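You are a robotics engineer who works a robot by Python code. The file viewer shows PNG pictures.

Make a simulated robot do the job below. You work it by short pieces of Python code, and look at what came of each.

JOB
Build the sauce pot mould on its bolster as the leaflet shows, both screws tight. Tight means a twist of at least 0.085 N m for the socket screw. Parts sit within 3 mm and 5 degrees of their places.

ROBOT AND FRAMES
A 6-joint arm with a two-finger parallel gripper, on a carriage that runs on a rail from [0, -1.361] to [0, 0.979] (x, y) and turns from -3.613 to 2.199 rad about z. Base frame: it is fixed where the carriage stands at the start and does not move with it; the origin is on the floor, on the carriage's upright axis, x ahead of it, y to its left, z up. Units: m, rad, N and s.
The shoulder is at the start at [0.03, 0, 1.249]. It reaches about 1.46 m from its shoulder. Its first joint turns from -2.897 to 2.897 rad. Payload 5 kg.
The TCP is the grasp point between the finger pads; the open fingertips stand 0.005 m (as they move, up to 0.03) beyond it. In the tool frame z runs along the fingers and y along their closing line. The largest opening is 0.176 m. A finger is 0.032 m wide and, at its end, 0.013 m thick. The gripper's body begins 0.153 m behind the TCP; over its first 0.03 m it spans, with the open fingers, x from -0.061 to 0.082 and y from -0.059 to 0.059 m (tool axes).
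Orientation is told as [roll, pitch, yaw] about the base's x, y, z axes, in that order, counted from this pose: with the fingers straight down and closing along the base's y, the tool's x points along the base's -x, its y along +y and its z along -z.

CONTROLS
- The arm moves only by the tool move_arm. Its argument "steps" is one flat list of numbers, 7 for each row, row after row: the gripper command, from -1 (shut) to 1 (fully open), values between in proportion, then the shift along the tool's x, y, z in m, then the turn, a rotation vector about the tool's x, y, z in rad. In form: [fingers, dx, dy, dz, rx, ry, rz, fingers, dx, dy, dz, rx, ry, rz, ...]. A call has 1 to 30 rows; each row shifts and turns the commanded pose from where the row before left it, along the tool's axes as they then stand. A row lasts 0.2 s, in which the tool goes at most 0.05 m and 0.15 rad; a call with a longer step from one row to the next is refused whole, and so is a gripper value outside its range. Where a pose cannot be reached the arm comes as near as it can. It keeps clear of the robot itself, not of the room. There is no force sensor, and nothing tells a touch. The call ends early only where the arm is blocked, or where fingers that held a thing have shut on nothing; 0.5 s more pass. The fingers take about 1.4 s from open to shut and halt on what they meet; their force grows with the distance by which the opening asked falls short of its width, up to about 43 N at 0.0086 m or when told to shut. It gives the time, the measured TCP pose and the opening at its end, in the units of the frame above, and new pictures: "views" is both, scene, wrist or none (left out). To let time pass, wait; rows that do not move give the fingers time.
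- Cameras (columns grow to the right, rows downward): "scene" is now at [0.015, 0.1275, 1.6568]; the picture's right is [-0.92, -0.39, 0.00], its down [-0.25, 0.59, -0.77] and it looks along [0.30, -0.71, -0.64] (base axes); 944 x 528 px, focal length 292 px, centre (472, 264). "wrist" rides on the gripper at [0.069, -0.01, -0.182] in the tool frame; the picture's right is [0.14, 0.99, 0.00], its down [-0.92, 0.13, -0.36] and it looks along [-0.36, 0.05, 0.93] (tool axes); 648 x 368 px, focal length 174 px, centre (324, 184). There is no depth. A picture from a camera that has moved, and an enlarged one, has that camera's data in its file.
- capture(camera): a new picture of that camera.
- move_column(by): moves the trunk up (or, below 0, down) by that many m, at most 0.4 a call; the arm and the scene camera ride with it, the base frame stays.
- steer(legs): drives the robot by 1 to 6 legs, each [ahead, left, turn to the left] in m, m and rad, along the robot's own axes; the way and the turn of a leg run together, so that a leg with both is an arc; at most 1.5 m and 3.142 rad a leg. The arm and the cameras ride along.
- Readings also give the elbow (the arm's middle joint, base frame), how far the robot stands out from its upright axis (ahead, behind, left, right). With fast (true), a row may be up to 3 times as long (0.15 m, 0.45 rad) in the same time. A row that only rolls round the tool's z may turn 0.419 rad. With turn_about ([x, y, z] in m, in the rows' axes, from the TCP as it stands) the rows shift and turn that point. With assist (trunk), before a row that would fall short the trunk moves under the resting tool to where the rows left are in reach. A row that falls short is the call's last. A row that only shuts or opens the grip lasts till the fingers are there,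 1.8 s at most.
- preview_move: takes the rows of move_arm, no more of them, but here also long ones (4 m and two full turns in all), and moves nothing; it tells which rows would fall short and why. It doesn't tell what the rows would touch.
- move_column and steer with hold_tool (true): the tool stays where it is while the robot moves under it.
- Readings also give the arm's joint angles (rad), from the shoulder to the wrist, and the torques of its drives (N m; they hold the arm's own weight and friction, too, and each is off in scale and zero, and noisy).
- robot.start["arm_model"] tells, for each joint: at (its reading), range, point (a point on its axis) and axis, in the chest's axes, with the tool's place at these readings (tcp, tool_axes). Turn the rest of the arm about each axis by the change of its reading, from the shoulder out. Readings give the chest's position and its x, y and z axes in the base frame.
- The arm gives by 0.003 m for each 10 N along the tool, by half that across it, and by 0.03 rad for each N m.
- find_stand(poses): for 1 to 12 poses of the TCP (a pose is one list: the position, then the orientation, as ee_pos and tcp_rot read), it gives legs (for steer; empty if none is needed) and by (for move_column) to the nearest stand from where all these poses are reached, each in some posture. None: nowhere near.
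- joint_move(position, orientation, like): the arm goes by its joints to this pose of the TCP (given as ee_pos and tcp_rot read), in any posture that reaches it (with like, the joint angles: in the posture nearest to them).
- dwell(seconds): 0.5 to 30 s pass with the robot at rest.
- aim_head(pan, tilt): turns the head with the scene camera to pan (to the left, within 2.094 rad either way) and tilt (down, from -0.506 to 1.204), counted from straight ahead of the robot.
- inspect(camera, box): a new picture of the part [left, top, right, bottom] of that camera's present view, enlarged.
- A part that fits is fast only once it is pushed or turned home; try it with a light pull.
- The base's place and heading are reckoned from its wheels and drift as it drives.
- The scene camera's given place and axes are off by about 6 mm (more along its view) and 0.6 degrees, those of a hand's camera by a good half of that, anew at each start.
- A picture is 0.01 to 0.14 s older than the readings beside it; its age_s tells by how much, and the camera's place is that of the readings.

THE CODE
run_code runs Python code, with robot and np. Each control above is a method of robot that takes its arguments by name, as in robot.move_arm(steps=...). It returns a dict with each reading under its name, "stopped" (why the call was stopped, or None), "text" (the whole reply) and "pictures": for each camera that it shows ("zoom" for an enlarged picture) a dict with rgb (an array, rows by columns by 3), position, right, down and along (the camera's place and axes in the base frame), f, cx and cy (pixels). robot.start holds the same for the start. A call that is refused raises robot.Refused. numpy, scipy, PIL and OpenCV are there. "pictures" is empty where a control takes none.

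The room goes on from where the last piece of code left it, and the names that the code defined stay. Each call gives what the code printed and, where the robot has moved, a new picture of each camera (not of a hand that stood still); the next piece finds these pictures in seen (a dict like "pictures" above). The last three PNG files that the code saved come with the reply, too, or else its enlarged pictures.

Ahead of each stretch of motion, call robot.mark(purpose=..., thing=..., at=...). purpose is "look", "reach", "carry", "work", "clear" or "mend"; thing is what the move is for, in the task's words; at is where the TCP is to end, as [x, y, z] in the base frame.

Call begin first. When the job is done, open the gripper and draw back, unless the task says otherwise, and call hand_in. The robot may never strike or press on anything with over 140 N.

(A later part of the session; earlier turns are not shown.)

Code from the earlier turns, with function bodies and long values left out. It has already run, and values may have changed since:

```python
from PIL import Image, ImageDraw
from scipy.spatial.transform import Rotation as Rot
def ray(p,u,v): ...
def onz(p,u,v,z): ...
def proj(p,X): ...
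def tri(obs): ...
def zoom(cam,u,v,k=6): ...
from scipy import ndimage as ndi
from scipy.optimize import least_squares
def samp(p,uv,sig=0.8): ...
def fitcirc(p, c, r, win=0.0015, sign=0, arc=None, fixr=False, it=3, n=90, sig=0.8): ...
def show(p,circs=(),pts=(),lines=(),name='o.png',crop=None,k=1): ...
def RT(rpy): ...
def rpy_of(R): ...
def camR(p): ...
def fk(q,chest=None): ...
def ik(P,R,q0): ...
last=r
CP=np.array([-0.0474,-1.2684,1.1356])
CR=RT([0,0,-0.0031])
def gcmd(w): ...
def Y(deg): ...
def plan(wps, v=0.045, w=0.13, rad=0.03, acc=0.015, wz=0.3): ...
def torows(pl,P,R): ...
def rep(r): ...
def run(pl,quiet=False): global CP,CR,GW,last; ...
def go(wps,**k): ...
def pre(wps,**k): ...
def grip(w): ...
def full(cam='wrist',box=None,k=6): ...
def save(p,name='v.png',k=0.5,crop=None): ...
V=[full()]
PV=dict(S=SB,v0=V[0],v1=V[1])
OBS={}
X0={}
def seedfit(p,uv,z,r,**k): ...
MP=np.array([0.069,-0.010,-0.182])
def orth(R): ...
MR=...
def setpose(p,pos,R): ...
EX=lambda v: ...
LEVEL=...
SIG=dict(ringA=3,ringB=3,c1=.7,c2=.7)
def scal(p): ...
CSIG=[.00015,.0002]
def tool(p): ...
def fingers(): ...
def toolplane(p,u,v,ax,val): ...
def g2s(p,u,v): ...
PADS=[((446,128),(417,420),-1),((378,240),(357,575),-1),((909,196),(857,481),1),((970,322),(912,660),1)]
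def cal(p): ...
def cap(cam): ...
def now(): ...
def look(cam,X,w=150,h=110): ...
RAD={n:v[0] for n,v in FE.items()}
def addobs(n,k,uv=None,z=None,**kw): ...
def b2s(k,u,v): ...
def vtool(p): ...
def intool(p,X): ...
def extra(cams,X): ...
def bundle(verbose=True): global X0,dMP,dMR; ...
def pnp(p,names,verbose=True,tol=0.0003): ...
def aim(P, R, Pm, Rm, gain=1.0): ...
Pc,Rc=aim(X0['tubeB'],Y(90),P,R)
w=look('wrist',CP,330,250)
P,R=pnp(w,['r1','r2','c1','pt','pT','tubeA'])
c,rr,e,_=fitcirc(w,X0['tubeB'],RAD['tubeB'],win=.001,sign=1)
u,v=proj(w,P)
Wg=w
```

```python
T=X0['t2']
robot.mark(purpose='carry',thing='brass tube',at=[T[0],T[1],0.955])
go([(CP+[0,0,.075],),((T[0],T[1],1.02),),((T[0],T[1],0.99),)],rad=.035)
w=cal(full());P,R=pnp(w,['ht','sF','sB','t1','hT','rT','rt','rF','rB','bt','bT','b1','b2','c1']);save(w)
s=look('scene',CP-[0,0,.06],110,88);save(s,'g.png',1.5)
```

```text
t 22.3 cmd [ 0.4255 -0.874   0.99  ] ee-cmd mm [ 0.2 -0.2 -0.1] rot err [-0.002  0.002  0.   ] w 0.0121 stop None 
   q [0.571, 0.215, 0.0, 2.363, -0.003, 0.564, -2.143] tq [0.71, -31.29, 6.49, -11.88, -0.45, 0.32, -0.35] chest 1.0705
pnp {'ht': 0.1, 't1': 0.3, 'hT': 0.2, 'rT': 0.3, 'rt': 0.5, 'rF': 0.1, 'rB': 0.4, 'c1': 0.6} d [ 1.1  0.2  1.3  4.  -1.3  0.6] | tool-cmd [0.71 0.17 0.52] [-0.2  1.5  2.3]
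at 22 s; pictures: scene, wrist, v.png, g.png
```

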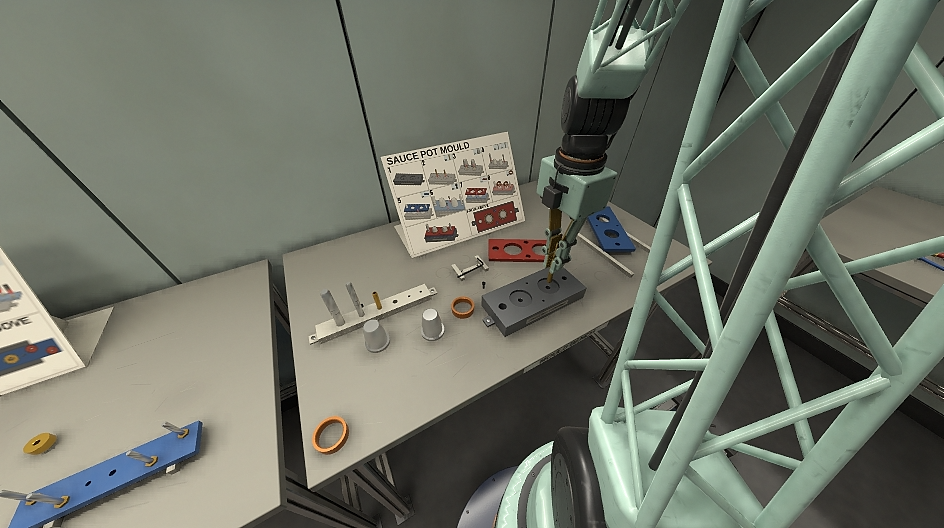

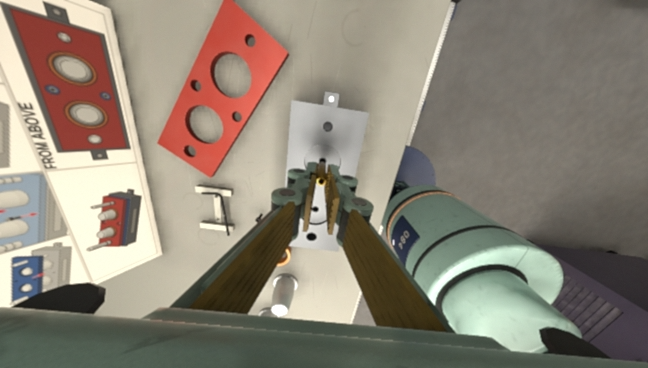

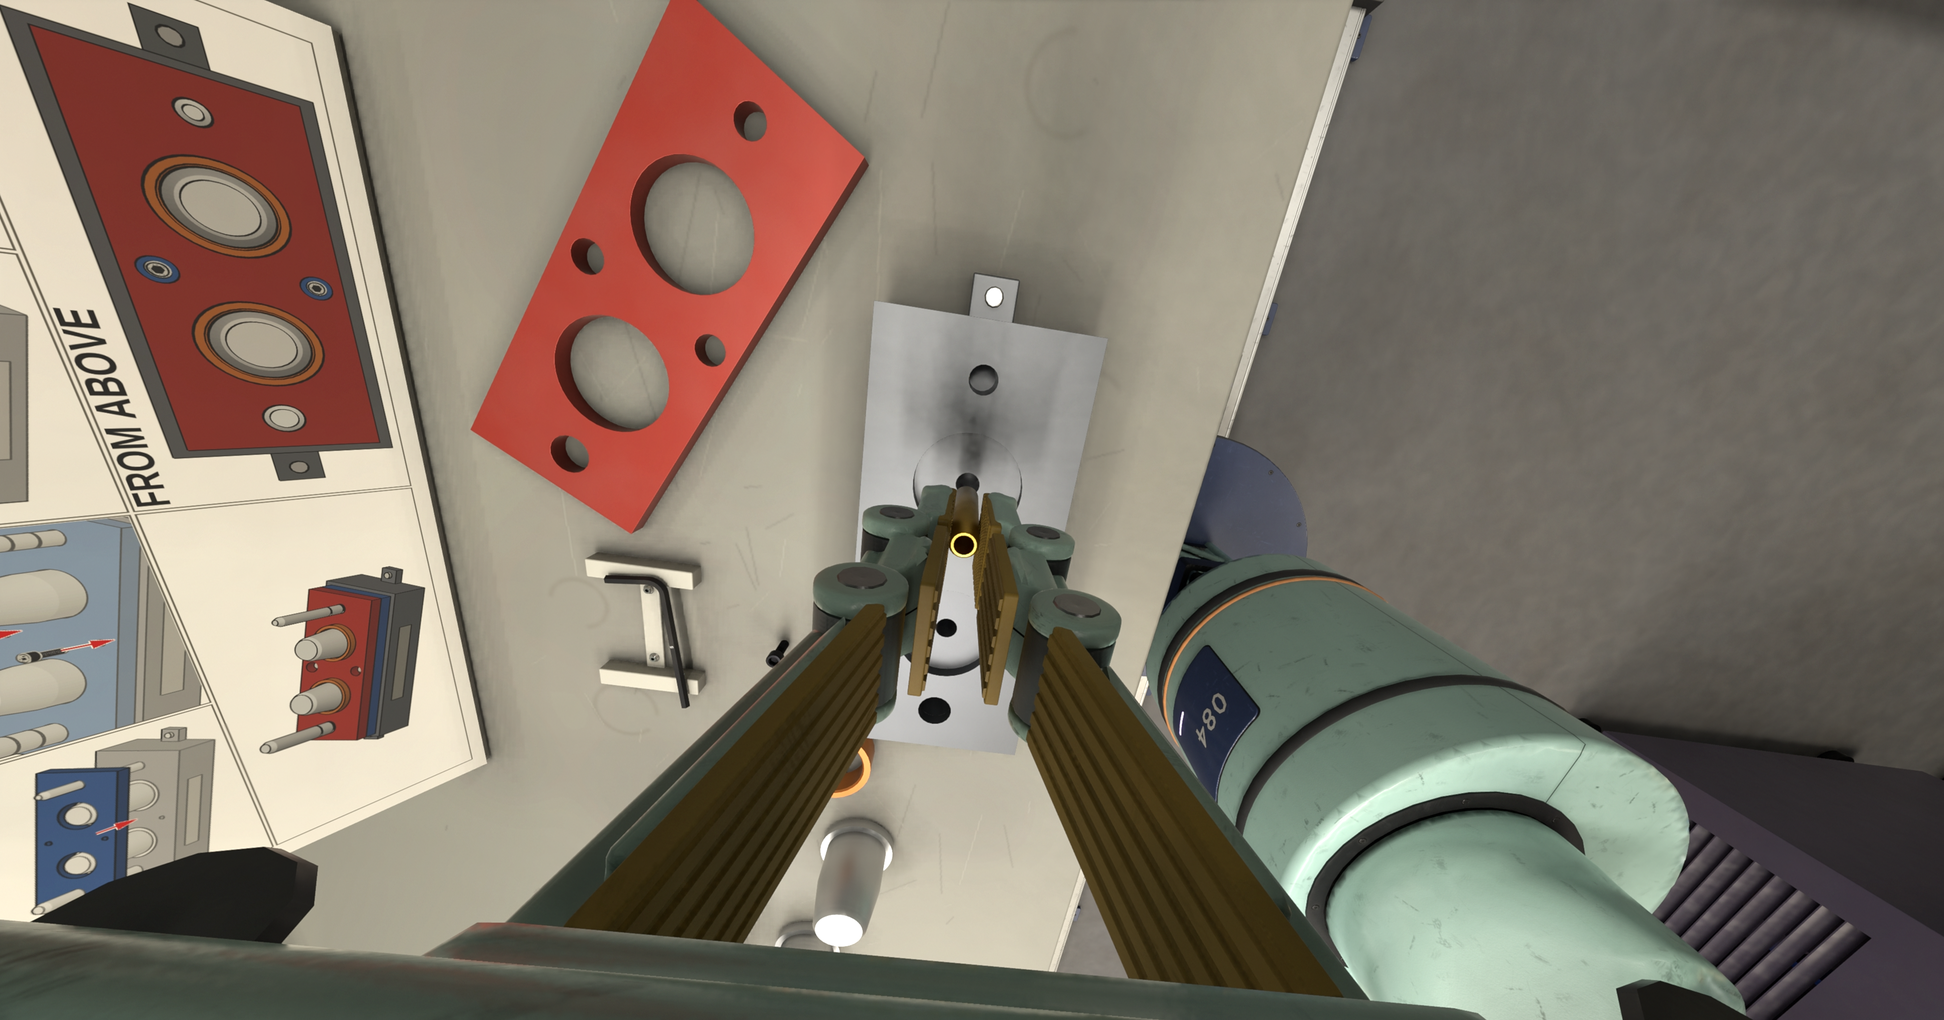

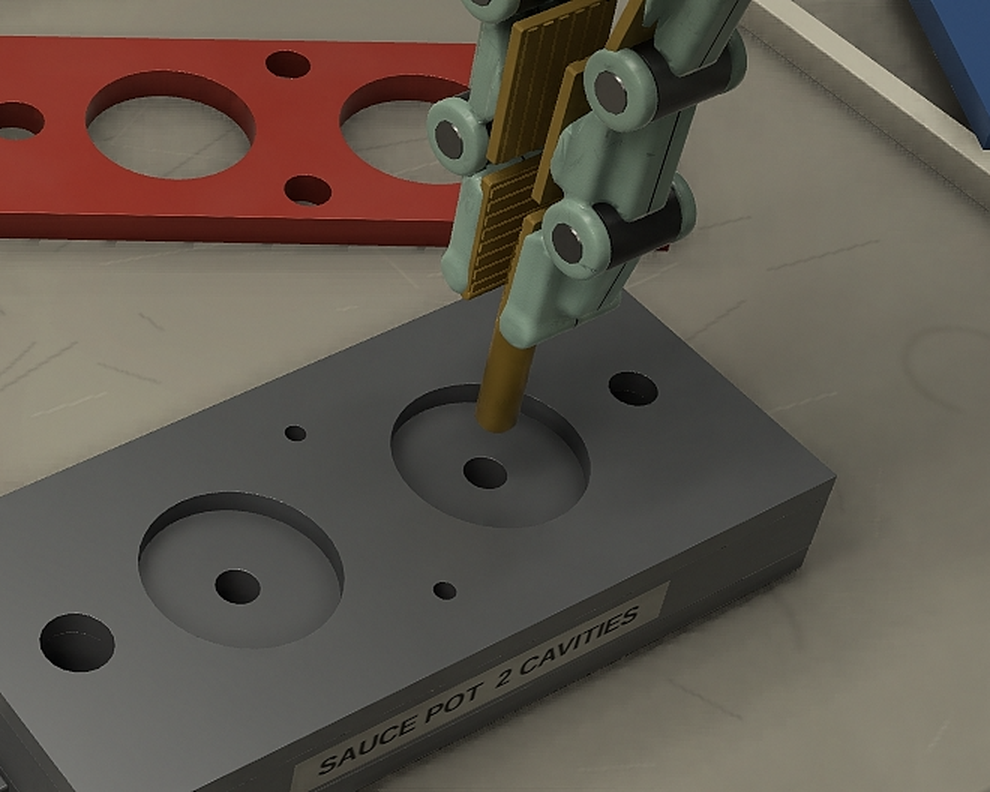

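```python
def addview(k,p):
    PV[k]=p
    for n,uv in p['ob'].items():OBS[n,k]=uv
addview('v3',w);V.append(w);addview('vg',Wg)
bundle(2)
def spnp(p,names=('hT','ht','sF','sB','t1','t2','rT','rF','rB','rt','r1','r2')):
    # re-aim a scene picture on known holes
    cal(p);D=[];Hh,Ww=p['rgb'].shape[:2]
    for n in names:
        uv=proj(p,X0[n])
        if not(25<uv[0]<Ww-25 and 25<uv[1]<Hh-25):continue
        try:c,rr,e,Q=fitcirc(p,X0[n],RAD[n],win=.0012)
        except Exception: continue
        d=proj(p,c)-uv
        if abs(rr-RAD[n])<.0003 and e<.00013 and np.linalg.norm(d)<2.5 and len(Q)>70:D.append(d)
    if D:
        d=np.median(D,0);R=camR(p);setpose(p,p['position'],R@EX(np.array([d[1],-d[0],0])/p['f']));print('scene shift',d.round(2),len(D))
    return p
def edges(p,c,r,zs,win=.0018,ax=np.array([0,0,1.])):
    # side offsets of an upright cylinder's outline
    out=[]
    for z in zs:
        C=np.array(c)+ax*(z-c[2])/ax[2];d=C-p['position'];n=np.cross(ax,d);n/=np.linalg.norm(n);e=[]
        rz=r(z) if callable(r) else r
        for sg in (-1,1):
            s=sg*rz+np.linspace(-win,win,73)
            I=np.mean([samp(p,proj(p,C+ax*dz+s[:,None]*n)) for dz in np.linspace(-.001,.001,5)],0)
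            g=np.linalg.norm(np.gradient(ndi.gaussian_filter1d(I,2,axis=0),axis=0),axis=1);e.append(s[g.argmax()])
        out.append((z,(e[0]+e[1])/2*1e3,(e[1]-e[0])/2*1e3))
    return n,np.array(out)
spnp(s);P,R=vtool(w);T=X0['t2'];print('tool',P,'T',T)
n,o=edges(s,T,.006,np.arange(.924,.95,.004));print(n);print(o)
c,rr,e,_=fitcirc(w,P+[0,.0008,.0003],RAD['tubeB'],win=.001,sign=1);print('top',c,(c-T)*1e3,rr)
ims=[show(s,[((T[0],T[1],z),.005) for z in (.92,)]+[(T,RAD['t2'])],name=None,crop=(280,230,380,340),k=6)]
for n_,ds in [('t1',(.012,.016,.02)),('hT',(.02,.025,.03))]:
    for d in np.arange(.008,.036,.002):
        c=X0[n_]-[0,0,d];a=np.arctan2(*(c-V[1]['position'])[[1,0]])+np.linspace(-.7,.7,20);e=np.stack([np.cos(a),np.sin(a),0*a],-1)
        print(round(d,3),int(np.mean(samp(V[1],proj(V[1],c+e*(RAD[n_]-.0004)))-samp(V[1],proj(V[1],c+e*(RAD[n_]+.0004))))),end=' | ')
    print()
ims[0].save('o.png')
```

```text
cost 23.249906233904024 mount [-1.0886  3.4858 -1.6373  1.828   0.8264 -5.2036] sd [0.5149 0.2312 2.9442 1.1603 1.0436 1.6513]
S [ 7.13 -3.61 -8.2   3.74 -8.98 -1.39]
v0 [-0.38 -0.24 -0.93 -0.7   0.62 -0.23]
v1 [-0.99 -0.52  0.08  0.37  2.08 -0.06]
v2 [ 0.75 -0.03 -0.28 -0.54 -0.64  0.15]
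v3 [ 0.48  0.31  0.94  1.71 -1.    0.32]
vg [-0.02  0.52  0.27  0.54  0.21 -0.07]
[-0.1 -0.3  0.4 -0.3 -0.1 -0.4 -0.5  2.2 -0.7  1.7]
hT [ 0.4252 -0.7323  0.9079] [('S', 0.2), ('v0', 0.1), ('v1', 0.1), ('v3', 0.1)]
ht [ 0.4251 -0.9285  0.908 ] [('S', 0.2), ('v0', 0.0), ('v3', 0.1)]
sF [ 0.3911 -0.8304  0.9079] [('S', 0.1), ('v0', 0.1), ('v1', 0.1)]
sB [ 0.4591 -0.8304  0.908 ] [('S', 0.1), ('v0', 0.2), ('v1', 0.1)]
t1 [ 0.4252 -0.7863  0.8998] [('S', 0.1), ('v1', 0.1), ('v3', 0.1)]
t2 [ 0.4251 -0.8745  0.8998] [('S', 0.1), ('v0', 0.0)]
r2 [ 0.5853 -0.5802  0.8881] [('S', 0.1), ('v1', 0.1), ('v2', 0.0), ('vg', 0.0)]
tubeB [ 0.5851 -0.5102  0.9442] [('S', 0.3), ('v1', 0.0), ('v2', 0.1)]
c1 [ 0.4684 -0.563   0.9348] [('S', 0.2), ('v0', 0.3), ('v1', 0.4), ('v2', 0.1), ('v3', 0.6), ('vg', 0.3)]
c2 [ 0.503  -0.4385  0.9348] [('S', 0.1), ('v0', 0.1)]
rT [ 0.6478 -0.8543  0.8802] [('S', 0.1), ('v0', 0.1), ('v1', 0.1), ('v3', 0.1)]
rt [ 0.5468 -1.0226  0.8802] [('S', 0.1), ('v0', 0.1), ('v3', 0.1)]
rF [ 0.5681 -0.9209  0.8802] [('S', 0.1), ('v1', 0.1), ('v3', 0.1)]
rB [ 0.6265 -0.956   0.8803] [('S', 0.1), ('v1', 0.1), ('v3', 0.2)]
bT [ 0.6375 -1.2816  0.8943] [('S', 0.1), ('v0', 0.1)]
bt [ 0.4661 -1.1849  0.8943] [('S', 0.1), ('v0', 0.0)]
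b1 [ 0.5685 -1.2035  0.8943] [('S', 0.1), ('v0', 0.0)]
b2 [ 0.5351 -1.2629  0.8943] [('S', 0.1), ('v0', 0.0)]
kL1 [ 0.5581 -0.7398  1.0173] [('S', 0.3), ('v1', 0.3)]
kR1 [ 0.4993 -0.6812  1.0175] [('S', 0.5), ('v1', 0.1)]
kL2 [ 0.5589 -0.7404  1.0685] [('S', 0.4), ('v1', 0.1)]
kR2 [ 0.4988 -0.6805  1.0683] [('S', 1.2), ('v1', 0.3)]
r1 [ 0.5854 -0.5481  0.8881] [('S', 0.1), ('v2', 0.1), ('vg', 0.1)]
tubeA [ 0.5851 -0.4701  0.9442] [('S', 0.0), ('v2', 0.1), ('vg', 0.1)]
pT [ 0.5849 -0.3749  1.0014] [('S', 0.4), ('v2', 0.2)]
pt [ 0.5848 -0.425   1.0012] [('S', 0.2), ('v2', 0.1), ('vg', 0.2)]
scene shift [ 0.05 -0.04] 8
tool [ 0.4256 -0.8742  0.99  ] T [ 0.4251 -0.8745  0.8998]
[ 0.7594  0.6507 -0.    ]
[[0.924 0.825 5.675]
 [0.928 0.875 6.125]
 [0.932 1.2   5.75 ]
 [0.936 0.975 5.825]
 [0.94  0.95  6.   ]
 [0.944 1.05  5.9  ]
 [0.948 0.775 5.725]]
top [ 0.4257 -0.8735  0.9903] [ 0.5242  1.0297 90.4531] 0.003767236390936571
0.008 -2 | 0.01 -1 | 0.012 -1 | 0.014 -1 | 0.016 -1 | 0.018 -1 | 0.02 21 | 0.022 56 | 0.024 16 | 0.026 7 | 0.028 7 | 0.03 6 | 0.032 5 | 0.034 5 | 
0.008 2 | 0.01 0 | 0.012 -1 | 0.014 -1 | 0.016 -1 | 0.018 0 | 0.02 0 | 0.022 -1 | 0.024 -1 | 0.026 0 | 0.028 27 | 0.03 55 | 0.032 17 | 0.034 4 |
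at 22 s; pictures: o.png
```

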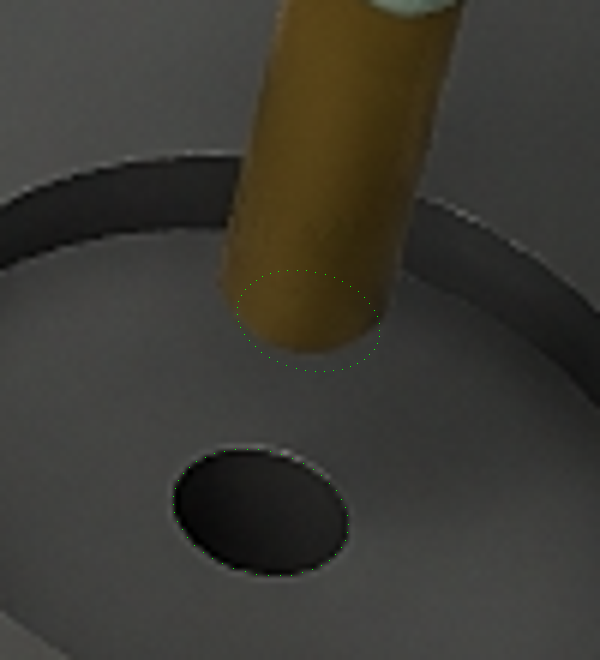

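```python
BN=['ht','sF','sB','t1','t2','hT','rT','rt','rF','rB']
go([(CP+[-.00042,-.00095,-.0195],)],v=.015,acc=.008)
w=cal(full('wrist',(150,20,400,260)));P,R=pnp(w,['ht','t1','hT','rT','rt','rF','rB'])
s=spnp(look('scene',CP-[0,0,.06],110,88))
n,o=edges(s,T,.006,np.arange(.906,.93,.004));print(n);print(o.T)
c,rr,e,_=fitcirc(w,P+[0,.0008,.0003],RAD['tubeB'],win=.001,sign=1);print('top',c,(c-T)*1e3,rr)
def crop(p,X,h=60,k=5):
    u,v=proj(p,X);return dict(crop=(int(u-h),int(v-h),int(u+h),int(v+h)),k=k)
def side(ims,name='o.png'):
    o=Image.new('RGB',(sum(i.width for i in ims),max(i.height for i in ims)));x=0
    for i in ims:o.paste(i,(x,0));x+=i.width
    o.save(name)
side([show(s,[(T,RAD['t2'])],name=None,**crop(s,T)),show(w,[(T,RAD['t2'])],name=None,**crop(w,T))])
```

```text
t 23.3 cmd [ 0.4251 -0.8749  0.9705] ee-cmd mm [ 2.  -1.3 -0.3] rot err [-0.002  0.002  0.   ] w 0.0121 stop None 
   q [0.571, 0.244, 0.0, 2.381, -0.003, 0.517, -2.143] tq [-0.59, -30.73, 5.44, -11.13, -0.62, -0.06, -0.12] chest 1.0705
pnp {'ht': 0.2, 't1': 0.2, 'hT': 0.3, 'rT': 0.5, 'rt': 0.3, 'rF': 0.1, 'rB': 0.2} d [ 1.  -0.5 -0.3 -0.3  2.5 -0.5] | tool-cmd [ 1.09  0.22 -1.14] [-3.5  4.4  0.2]
scene shift [ 0.15 -0.24] 6
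[ 0.7592  0.6509 -0.    ]
[[0.906 0.91  0.914 0.918 0.922 0.926 0.93 ]
 [0.85  0.85  0.95  0.9   1.025 1.1   0.975]
 [5.95  6.05  6.05  5.85  5.975 5.85  6.075]]
top [ 0.4263 -0.874   0.9697] [ 1.1229  0.4662 69.8225] 0.003762465618589663
at 23 s; pictures: scene, wrist, o.png
```

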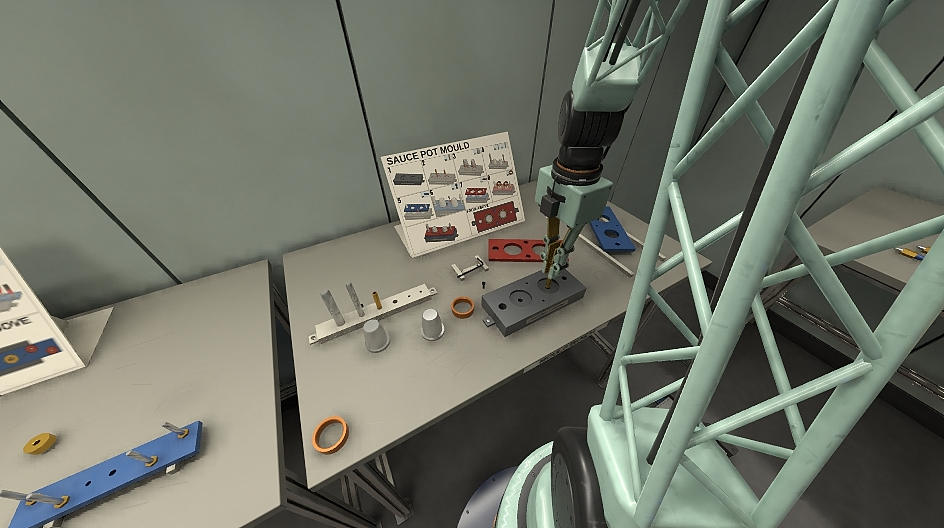

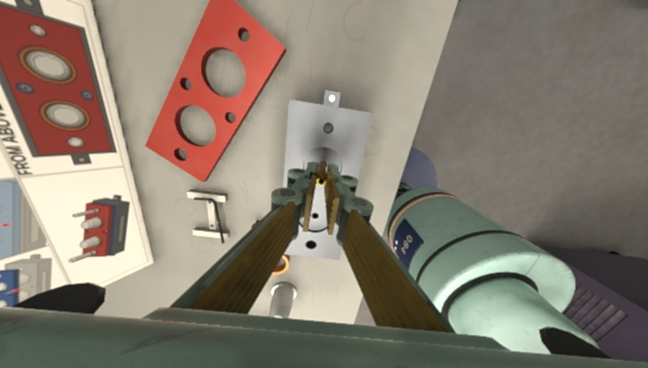

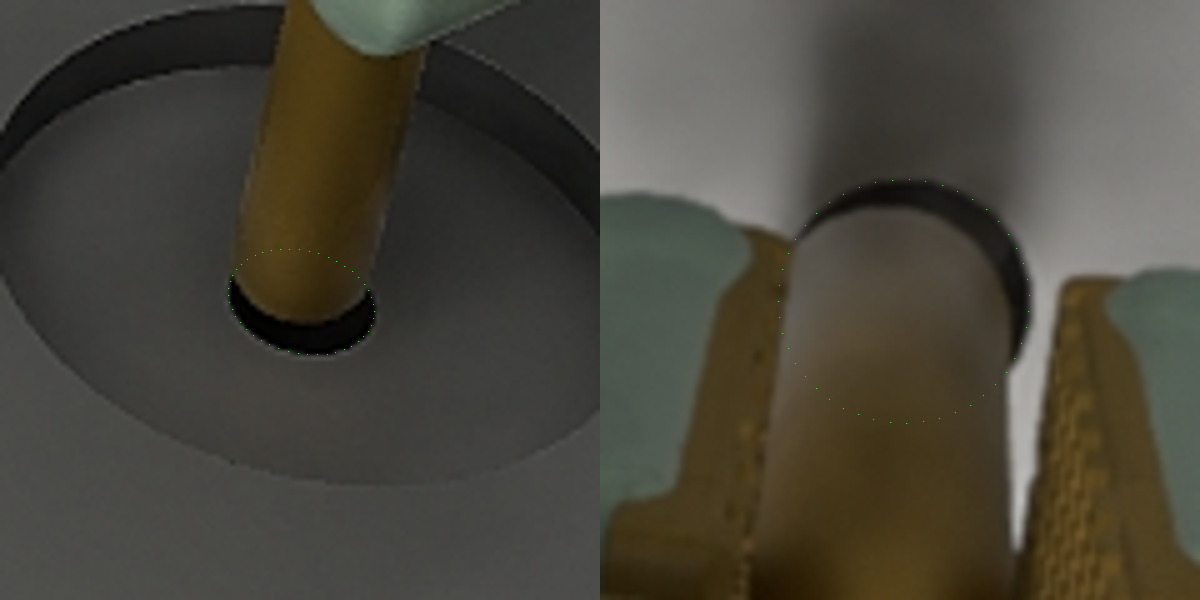

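```python
robot.mark(purpose='work',thing='brass tube',at=[T[0],T[1],0.946])
a=CP+[-.00085,-.00025,-.001]
run([(a,CR,0)]+[(np.r_[a[:2],z],CR,0) for z in (.967,.963,.957,.951,.948,.946)])
w=cal(full('wrist',(150,20,400,260)));P,R=pnp(w,['ht','t1','hT','rT','rt','rF','rB'])
s=spnp(look('scene',T,110,88))
c,rr,e,_=fitcirc(w,P+[0,.0008,.0003],RAD['tubeB'],win=.001,sign=1);print('top',c,(c-T)*1e3,rr,intool(w,c))
side([show(s,[(T,RAD['t2'])],name=None,**crop(s,T)),show(w,[(T,RAD['t2'])],name=None,**crop(w,T))])
```

```text
t 24.9 cmd [ 0.4243 -0.8752  0.946 ] ee-cmd mm [ 1.   0.4 17.4] rot err [-0.004  0.002  0.   ] w 0.0 stop None 
   q [0.571, 0.258, 0.0, 2.388, -0.007, 0.497, -2.14] tq [-0.27, -7.54, 5.65, 2.07, -0.84, -0.61, -0.01] chest 1.0714
pnp {'ht': 0.4, 'hT': 0.1, 'rT': 0.4, 'rt': 0.4, 'rF': 0.2, 'rB': 0.2} d [ 0.6  1.8 -0.1 -1.2  0.9 -0.9] | tool-cmd [ 1.21 -0.22 16.86] [-5.6  3.7  0.3]
scene shift [0.08 0.02] 6
top [ 0.4256 -0.8747  0.9632] [ 0.4632 -0.1743 63.3293] 0.004269222367772777 [-0.0007 -0.0001 -0.0003]
at 25 s; pictures: scene, wrist, o.png
```

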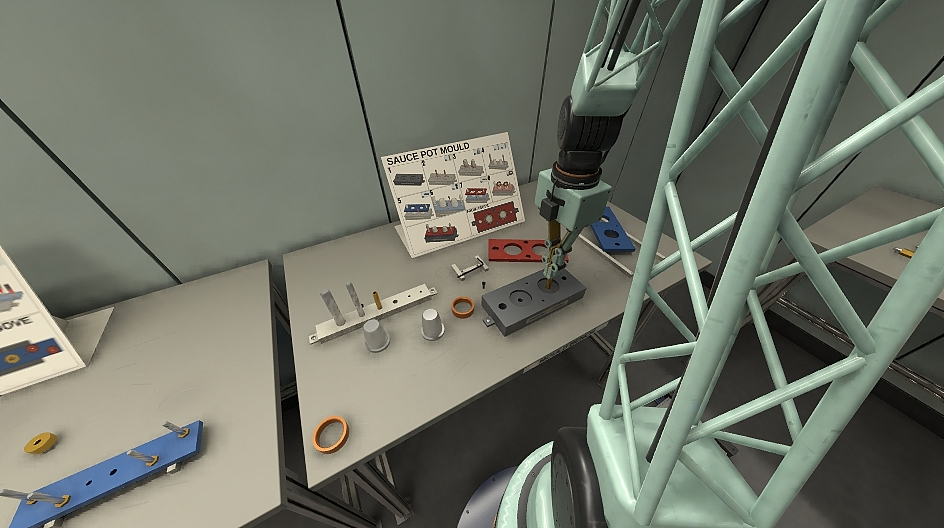

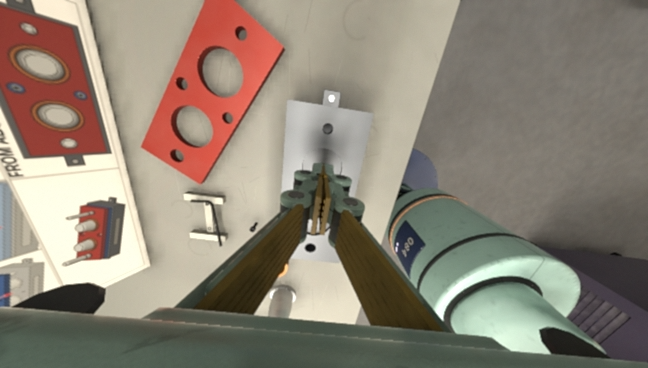

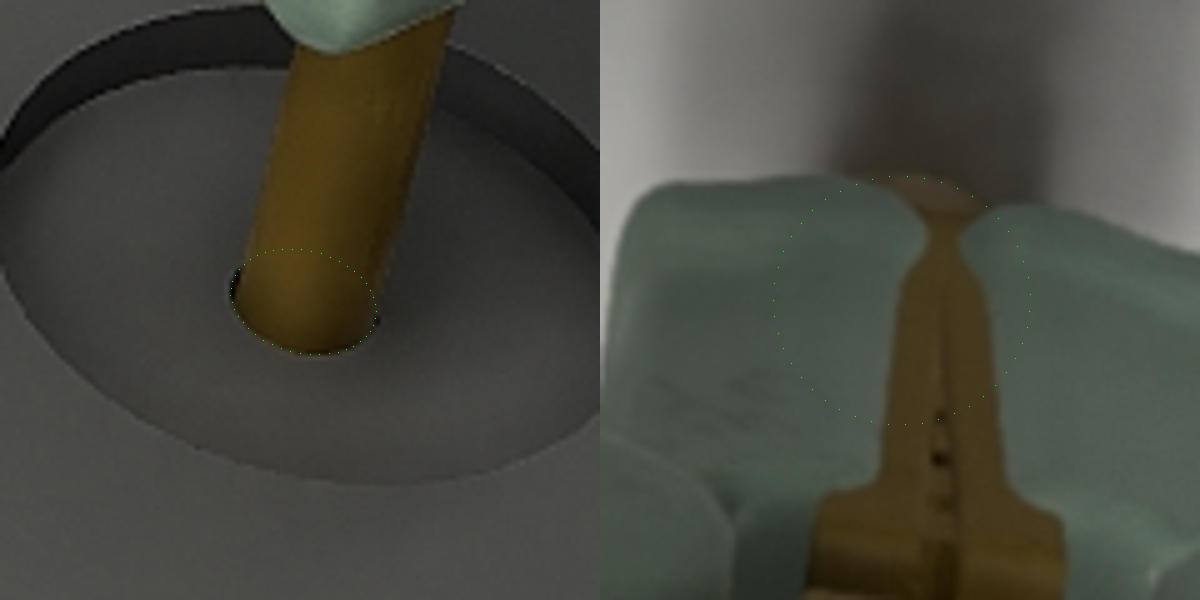

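```python
print(last['text'])
s=spnp(look('scene',T+[0,0,.05],110,110))
show(s,[(T+[0,0,.047],.005)],name='o.png',**crop(s,T+[0,0,.055],170,3))
n,o=edges(s,T,.006,np.arange(.904,.93,.004),win=.0025);print(n);print(o.T)
show(w,name='v.png',**crop(w,P,250,2))
```

```text
t: 24.9
ee_pos: [0.4253, -0.8748, 0.9634]
tcp_rot: [0.002, 0.004, 1.571]
width: 0.0
joint angles: [0.571, 0.258, 0.0, 2.388, -0.007, 0.497, -2.14]
joint torques: [-0.27, -7.54, 5.65, 2.07, -0.84, -0.61, -0.01]
elbow: [0.2061, -0.7331, 1.6876]
joints allow a turn about the tool's z of: [5.061, -0.873]
trunk travel left (down, up): [-0.036, 0.314]
robot x, y, heading: [-0.0002, -0.6162, -0.001]
stands out: [0.498, 0.247, 1.828, 0.973]
chest position: [-0.002, -0.6174, 1.0714]
chest axes: [[1.0, -0.0031, 0.001], [0.0031, 1.0, -0.0006], [-0.001, 0.0006, 1.0]]
head pan, tilt: [-0.499, 0.752]
scene shift [0.11 0.02] 7
[ 0.7587  0.6514 -0.    ]
[[ 0.904   0.908   0.912   0.916   0.92    0.924   0.928 ]
 [ 0.0694 -0.0694 -0.2431 -0.2778 -0.2778 -0.2431 -0.2431]
 [ 5.5833  5.7917  5.9653  6.      5.9306  5.9653  6.0347]]
at 25 s; pictures: o.png, v.png
```

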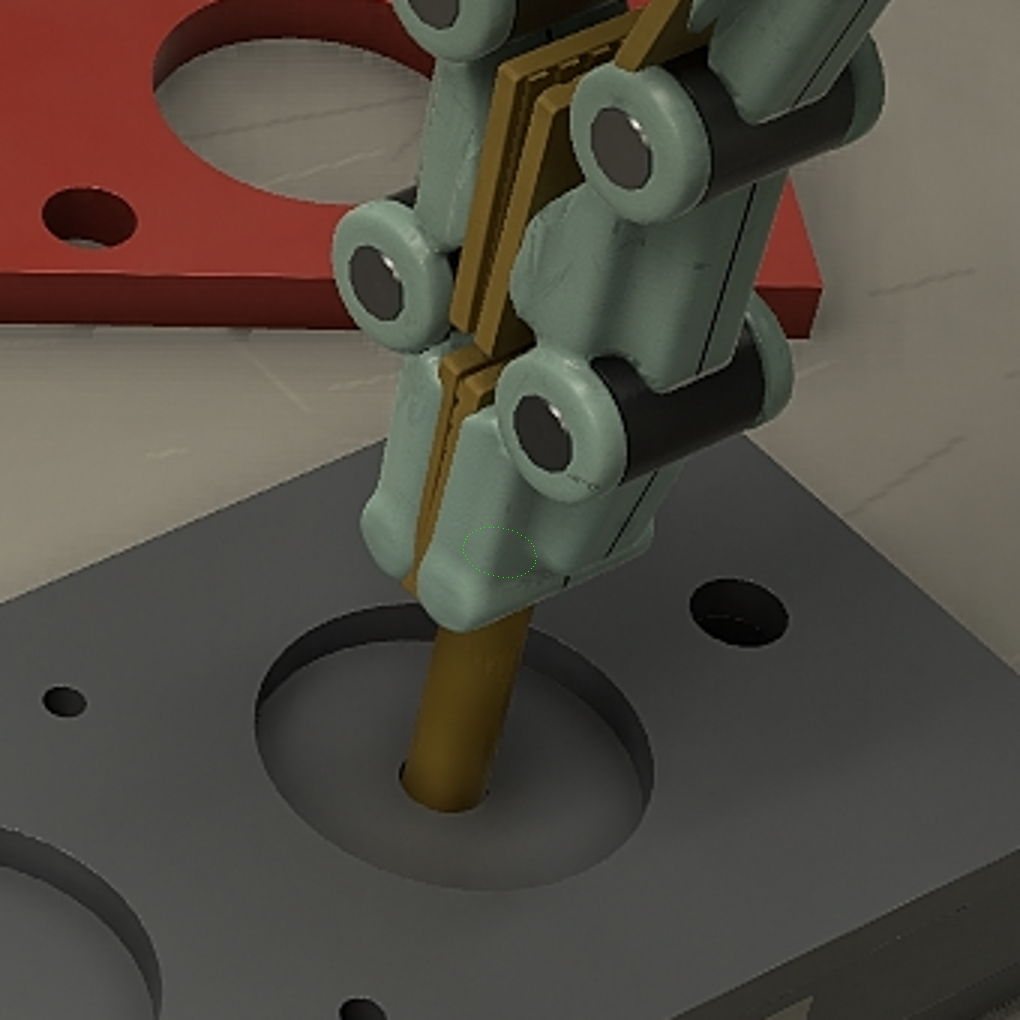

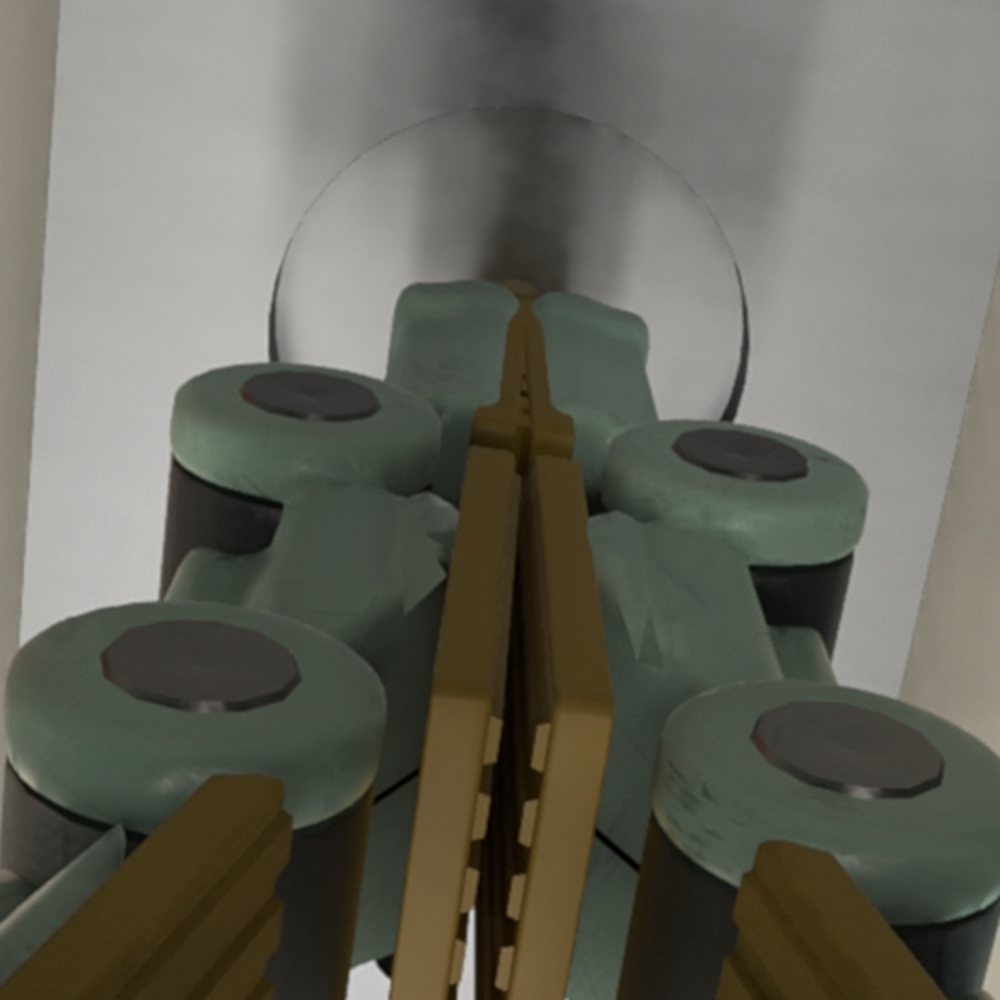

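```python
robot.mark(purpose='reach',thing='second brass tube',at=[0.585,-0.471,0.937])
go([((CP[0],CP[1],.975),None,0),((CP[0],CP[1],1.0),None,0.004),((.5849,-.4709,.995),None,.03),((.5849,-.4709,.937),None,.024)],rad=.03)
w=look('wrist',CP,330,300);P,R=pnp(w,['r1','r2','c1','c2','pt','pT','tubeA']);print(intool(w,X0['tubeA']));save(w,k=.5)
s=spnp(look('scene',T+[0,0,.02],110,88))
for z in (.943,.945,.947,.949):
    c,rr,e,_=fitcirc(s,[T[0],T[1],z],RAD['tubeB'],win=.002,sign=1);print(z,(c-T)*1e3,rr,e)
show(s,[(T+[0,0,.047],.005)],name='o.png',**crop(s,T+[0,0,.025],100,4))
```

```text
t 28.3 cmd [ 0.5849 -0.4709  0.937 ] ee-cmd mm [ 0.8  0.1 -2.4] rot err [-0.004  0.002 -0.002] w 0.0247 stop None 
   q [-0.264, 0.405, 0.0, 2.201, -0.003, 0.539, -1.307] tq [0.55, -43.12, 4.99, -11.44, -0.54, 0.08, -0.16] chest 1.0719
pnp {'r1': 0.3, 'r2': 0.3, 'c1': 0.3, 'c2': 1.3, 'pt': 0.1, 'pT': 0.2, 'tubeA': 0.1} d [ 0.3  0.5  0.4 -0.4  0.6 -2. ] | tool-cmd [ 1.01  0.44 -0.18] [-5.   3.3 -1.4]
[-0.0004  0.0008 -0.0074]
scene shift [0.14 0.07] 7
0.943 [ 1.1704 -0.8215 43.1655] 0.0020599586122256918 0.00018069754425686447
0.945 [ 0.6438 -1.124  45.1655] 0.003853374834903264 6.076231877810874e-05
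0.947 [-0.745   0.4982 47.1655] 0.003838640486264209 6.095674941817208e-05
0.949 [-1.1763  1.2324 49.1655] 0.004937327237750009 0.00021241480293650826
at 28 s; pictures: scene, wrist, v.png, o.png
```

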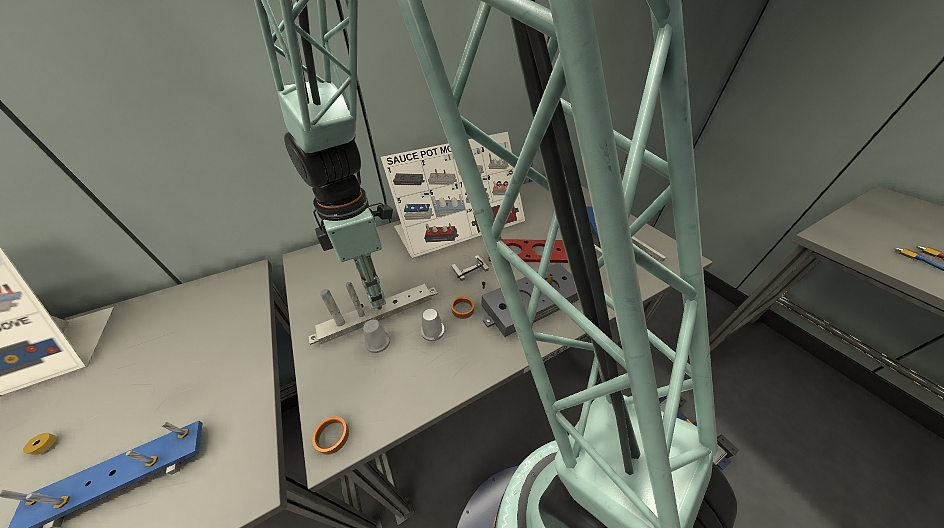

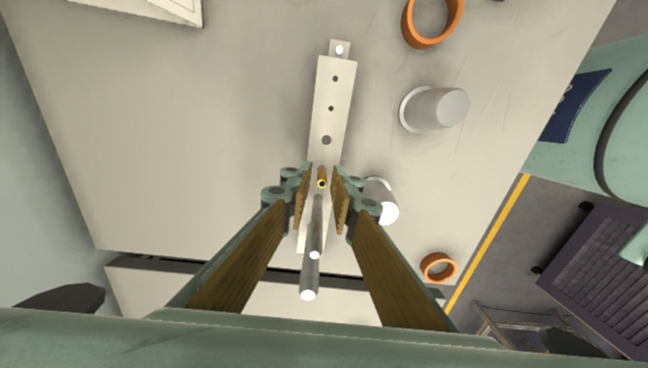

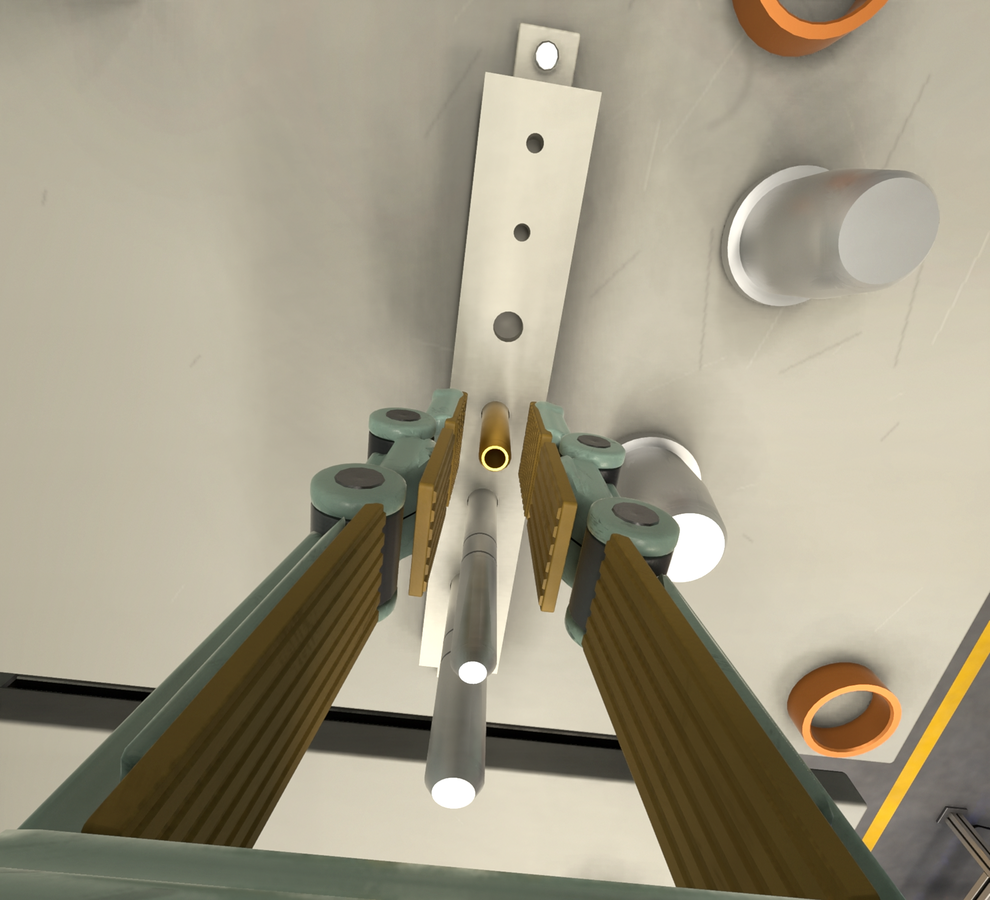

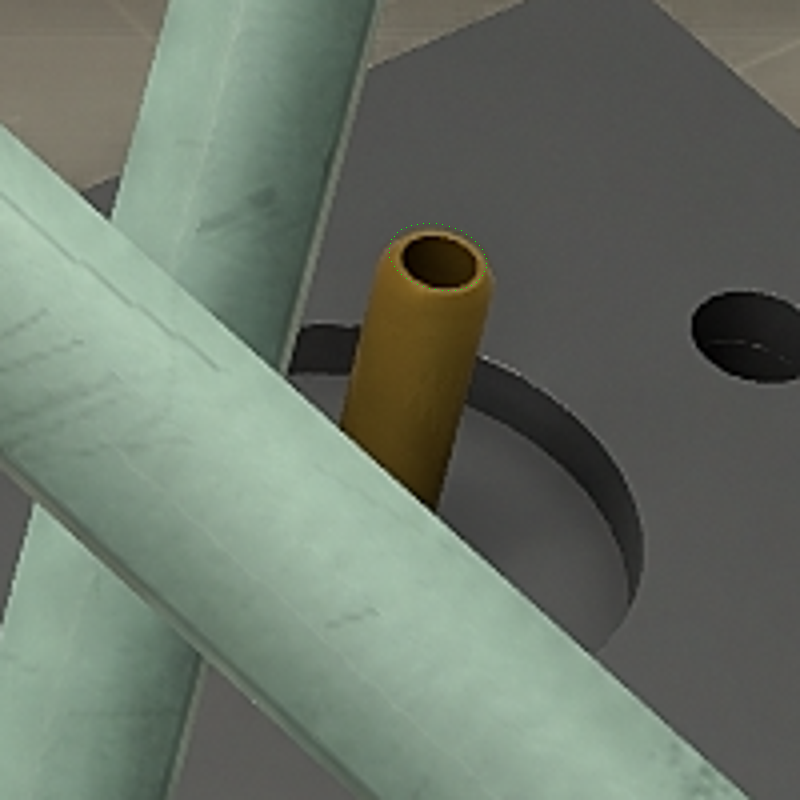

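```python
run([(CP+[-.0007,0,0],CR,0.018),(CP+[-.0007,0,0],CR,0.0)])
w=look('wrist',CP,330,300);P,R=pnp(w,['r1','r2','c1','pt','pT'])
c,rr,e,_=fitcirc(w,X0['tubeA'],RAD['tubeA'],win=.001,sign=1);top_t=intool(w,c);print(c,rr,top_t)
tip_t=intool(w,X0['tubeA']-[0,0,.068]);tip_t[1]=0;print(tip_t)
X0['tube2']=X0['t2']+[0,0,.0463];RAD['tube2']=RAD['tubeB']
T=X0['t1']
robot.mark(purpose='carry',thing='second brass tube',at=[T[0],T[1],0.939])
x,y=T[0]-.0009,T[1]+tip_t[0]
go([(CP+[0,0,.085],),((x,y,1.025),),((x,y,0.9635),)],rad=.04)
def check(tip_t,T,r,names,zs,box=(150,20,400,260)):
    global w,s,P,R
    w=cal(full('wrist',box));P,R=pnp(w,names);tip=P+R@tip_t;print('tip-target mm',np.round((tip-T)*1e3,2))
    s=spnp(look('scene',(T+[.425,-.83,.9])/2,140,88))
    n,o=edges(s,T,r,zs);print('scene n',n,'expect',round(float((tip-T)@n*1e3),2));print(o.T.round(3))
    h=int(max(60,r*3300));k=600/(2*h)
    side([show(s,[(T,r+.0003)],name=None,**crop(s,T,h,k)),show(w,[(T,r+.0003)],name=None,**crop(w,T,int(h*1.6),k/1.6))])
    return tip-T
d=check(tip_t,T,.006,['ht','hT','rT','rt','rF','rB','sF','sB'],np.arange(.906,.925,.004))
c,rr,e,_=fitcirc(w,P+R@top_t,RAD['tubeA'],win=.001,sign=1);print(rr,intool(w,c))
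```

```text
t 29.3 cmd [ 0.5842 -0.4709  0.937 ] ee-cmd mm [ 0.7 -0.5 -0.3] rot err [-0.002  0.    -0.002] w 0.012 stop None 
   q [-0.264, 0.401, 0.0, 2.204, -0.003, 0.536, -1.307] tq [1.39, -41.29, 5.24, -11.84, -0.9, 0.29, -0.07] chest 1.0719
pnp {'r1': 0.2, 'r2': 0.2, 'c1': 0.3, 'pt': 0.1, 'pT': 0.3} d [ 0.6  1.5 -0.2  0.9 -0.9 -1. ] | tool-cmd [ 0.71  0.03 -0.57] [-3.   0.3 -0.8]
[ 0.5846 -0.47    0.9442] 0.003787959396925293 [-0.0009  0.0003 -0.0078]
[-0.001   0.      0.0602]
t 32.6 cmd [ 0.4243 -0.7873  0.9635] ee-cmd mm [ 0.8 -0.2 -1.7] rot err [-0.002  0.    -0.002] w 0.012 stop None 
   q [0.4, 0.211, 0.0, 2.47, -0.005, 0.459, -1.969] tq [-0.1, -28.38, 4.79, -9.79, -0.79, 0.02, 0.08] chest 1.0719
pnp {'ht': 0.3, 'hT': 0.2, 'rT': 0.4, 'rF': 0.1, 'sF': 0.2, 'sB': 0.1} d [ 0.7 -0.9 -0.7 -0.2  2.   0.8] | tool-cmd [ 1.07  0.07 -2.6 ] [-4.9  3.5 -1.1]
tip-target mm [-0.03 -0.22  0.84]
scene shift [ 0.29 -0.17] 4
scene n [ 0.6779  0.7352 -0.    ] expect -0.18
[[ 0.906  0.91   0.914  0.918  0.922]
 [ 0.625  0.725  0.325  0.35  -0.55 ]
 [ 5.225  5.475  5.575  5.9    5.15 ]]
0.003785299297434466 [-0.0009  0.0003 -0.0078]
at 33 s; pictures: scene, wrist, o.png
```

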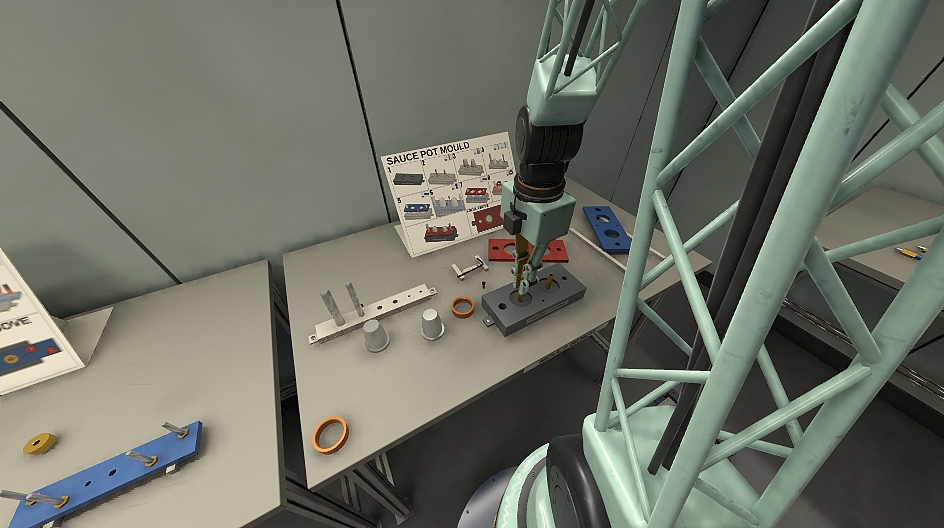

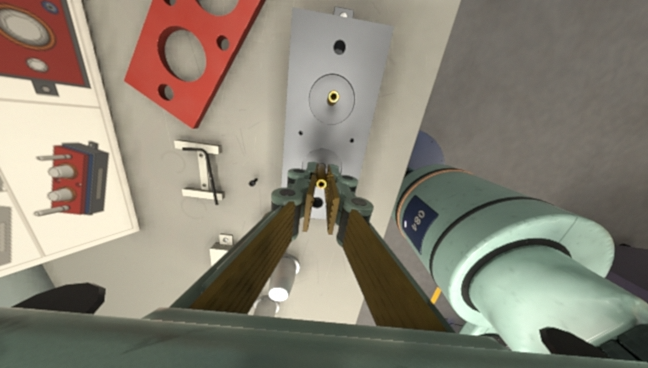

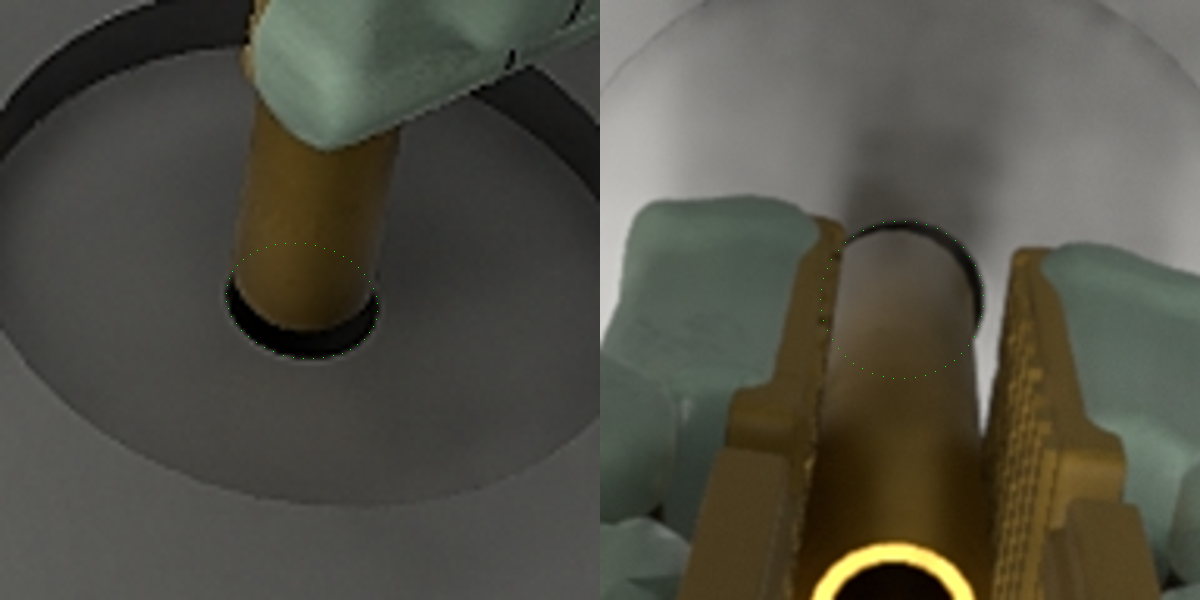

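```python
robot.mark(purpose='work',thing='second brass tube',at=[T[0],T[1],0.939])
r=go([(CP+[-.0003,0,-.009],)],v=.005,acc=.004)
if r['width']>.01 and r['ee_pos'][2]-CP[2]<.002:
    r=go([((CP[0],CP[1],.9385),)],v=.008,acc=.005)
d=check(tip_t,T,.006,['ht','hT','rT','rt','rF','rB','sF','sB'],np.arange(.903,.908,.004))
c,rr,e,_=fitcirc(w,P+R@top_t,RAD['tubeA'],win=.001,sign=1);print(rr,intool(w,c),c)
```

```text
t 33.5 cmd [ 0.424  -0.7873  0.9545] ee-cmd mm [ 0.5 -0.3 -0.7] rot err [-0.002  0.002 -0.002] w 0.012 stop None 
   q [0.4, 0.227, 0.0, 2.478, -0.005, 0.438, -1.969] tq [0.06, -28.99, 5.25, -11.47, -0.71, 0.06, -0.05] chest 1.0719
t 34.6 cmd [ 0.424  -0.7873  0.9385] ee-cmd mm [-0.3  0.1  0.1] rot err [-0.002  0.    -0.002] w 0.012 stop None 
   q [0.401, 0.255, 0.0, 2.492, -0.005, 0.394, -1.969] tq [-0.91, -27.85, 4.8, -8.56, -0.68, -0.07, -0.24] chest 1.072
pnp {'ht': 0.4, 'hT': 0.2, 'rF': 0.4, 'sF': 0.3, 'sB': 0.2} d [ 0.5 -0.5  0.4  0.2  1.6 -1.1] | tool-cmd [ 1.   -0.02 -0.35] [-3.4  2.3 -1.4]
tip-target mm [ -0.34  -0.22 -21.9 ]
scene shift [-0.  -0.5] 4
scene n [ 0.678   0.7351 -0.    ] expect -0.39
[[ 0.903  0.907]
 [ 0.125 -0.125]
 [ 6.525  7.275]]
0.003796408070524785 [-0.0009  0.0003 -0.0078] [ 0.4247 -0.7864  0.9459]
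at 35 s; pictures: scene, wrist, o.png
```

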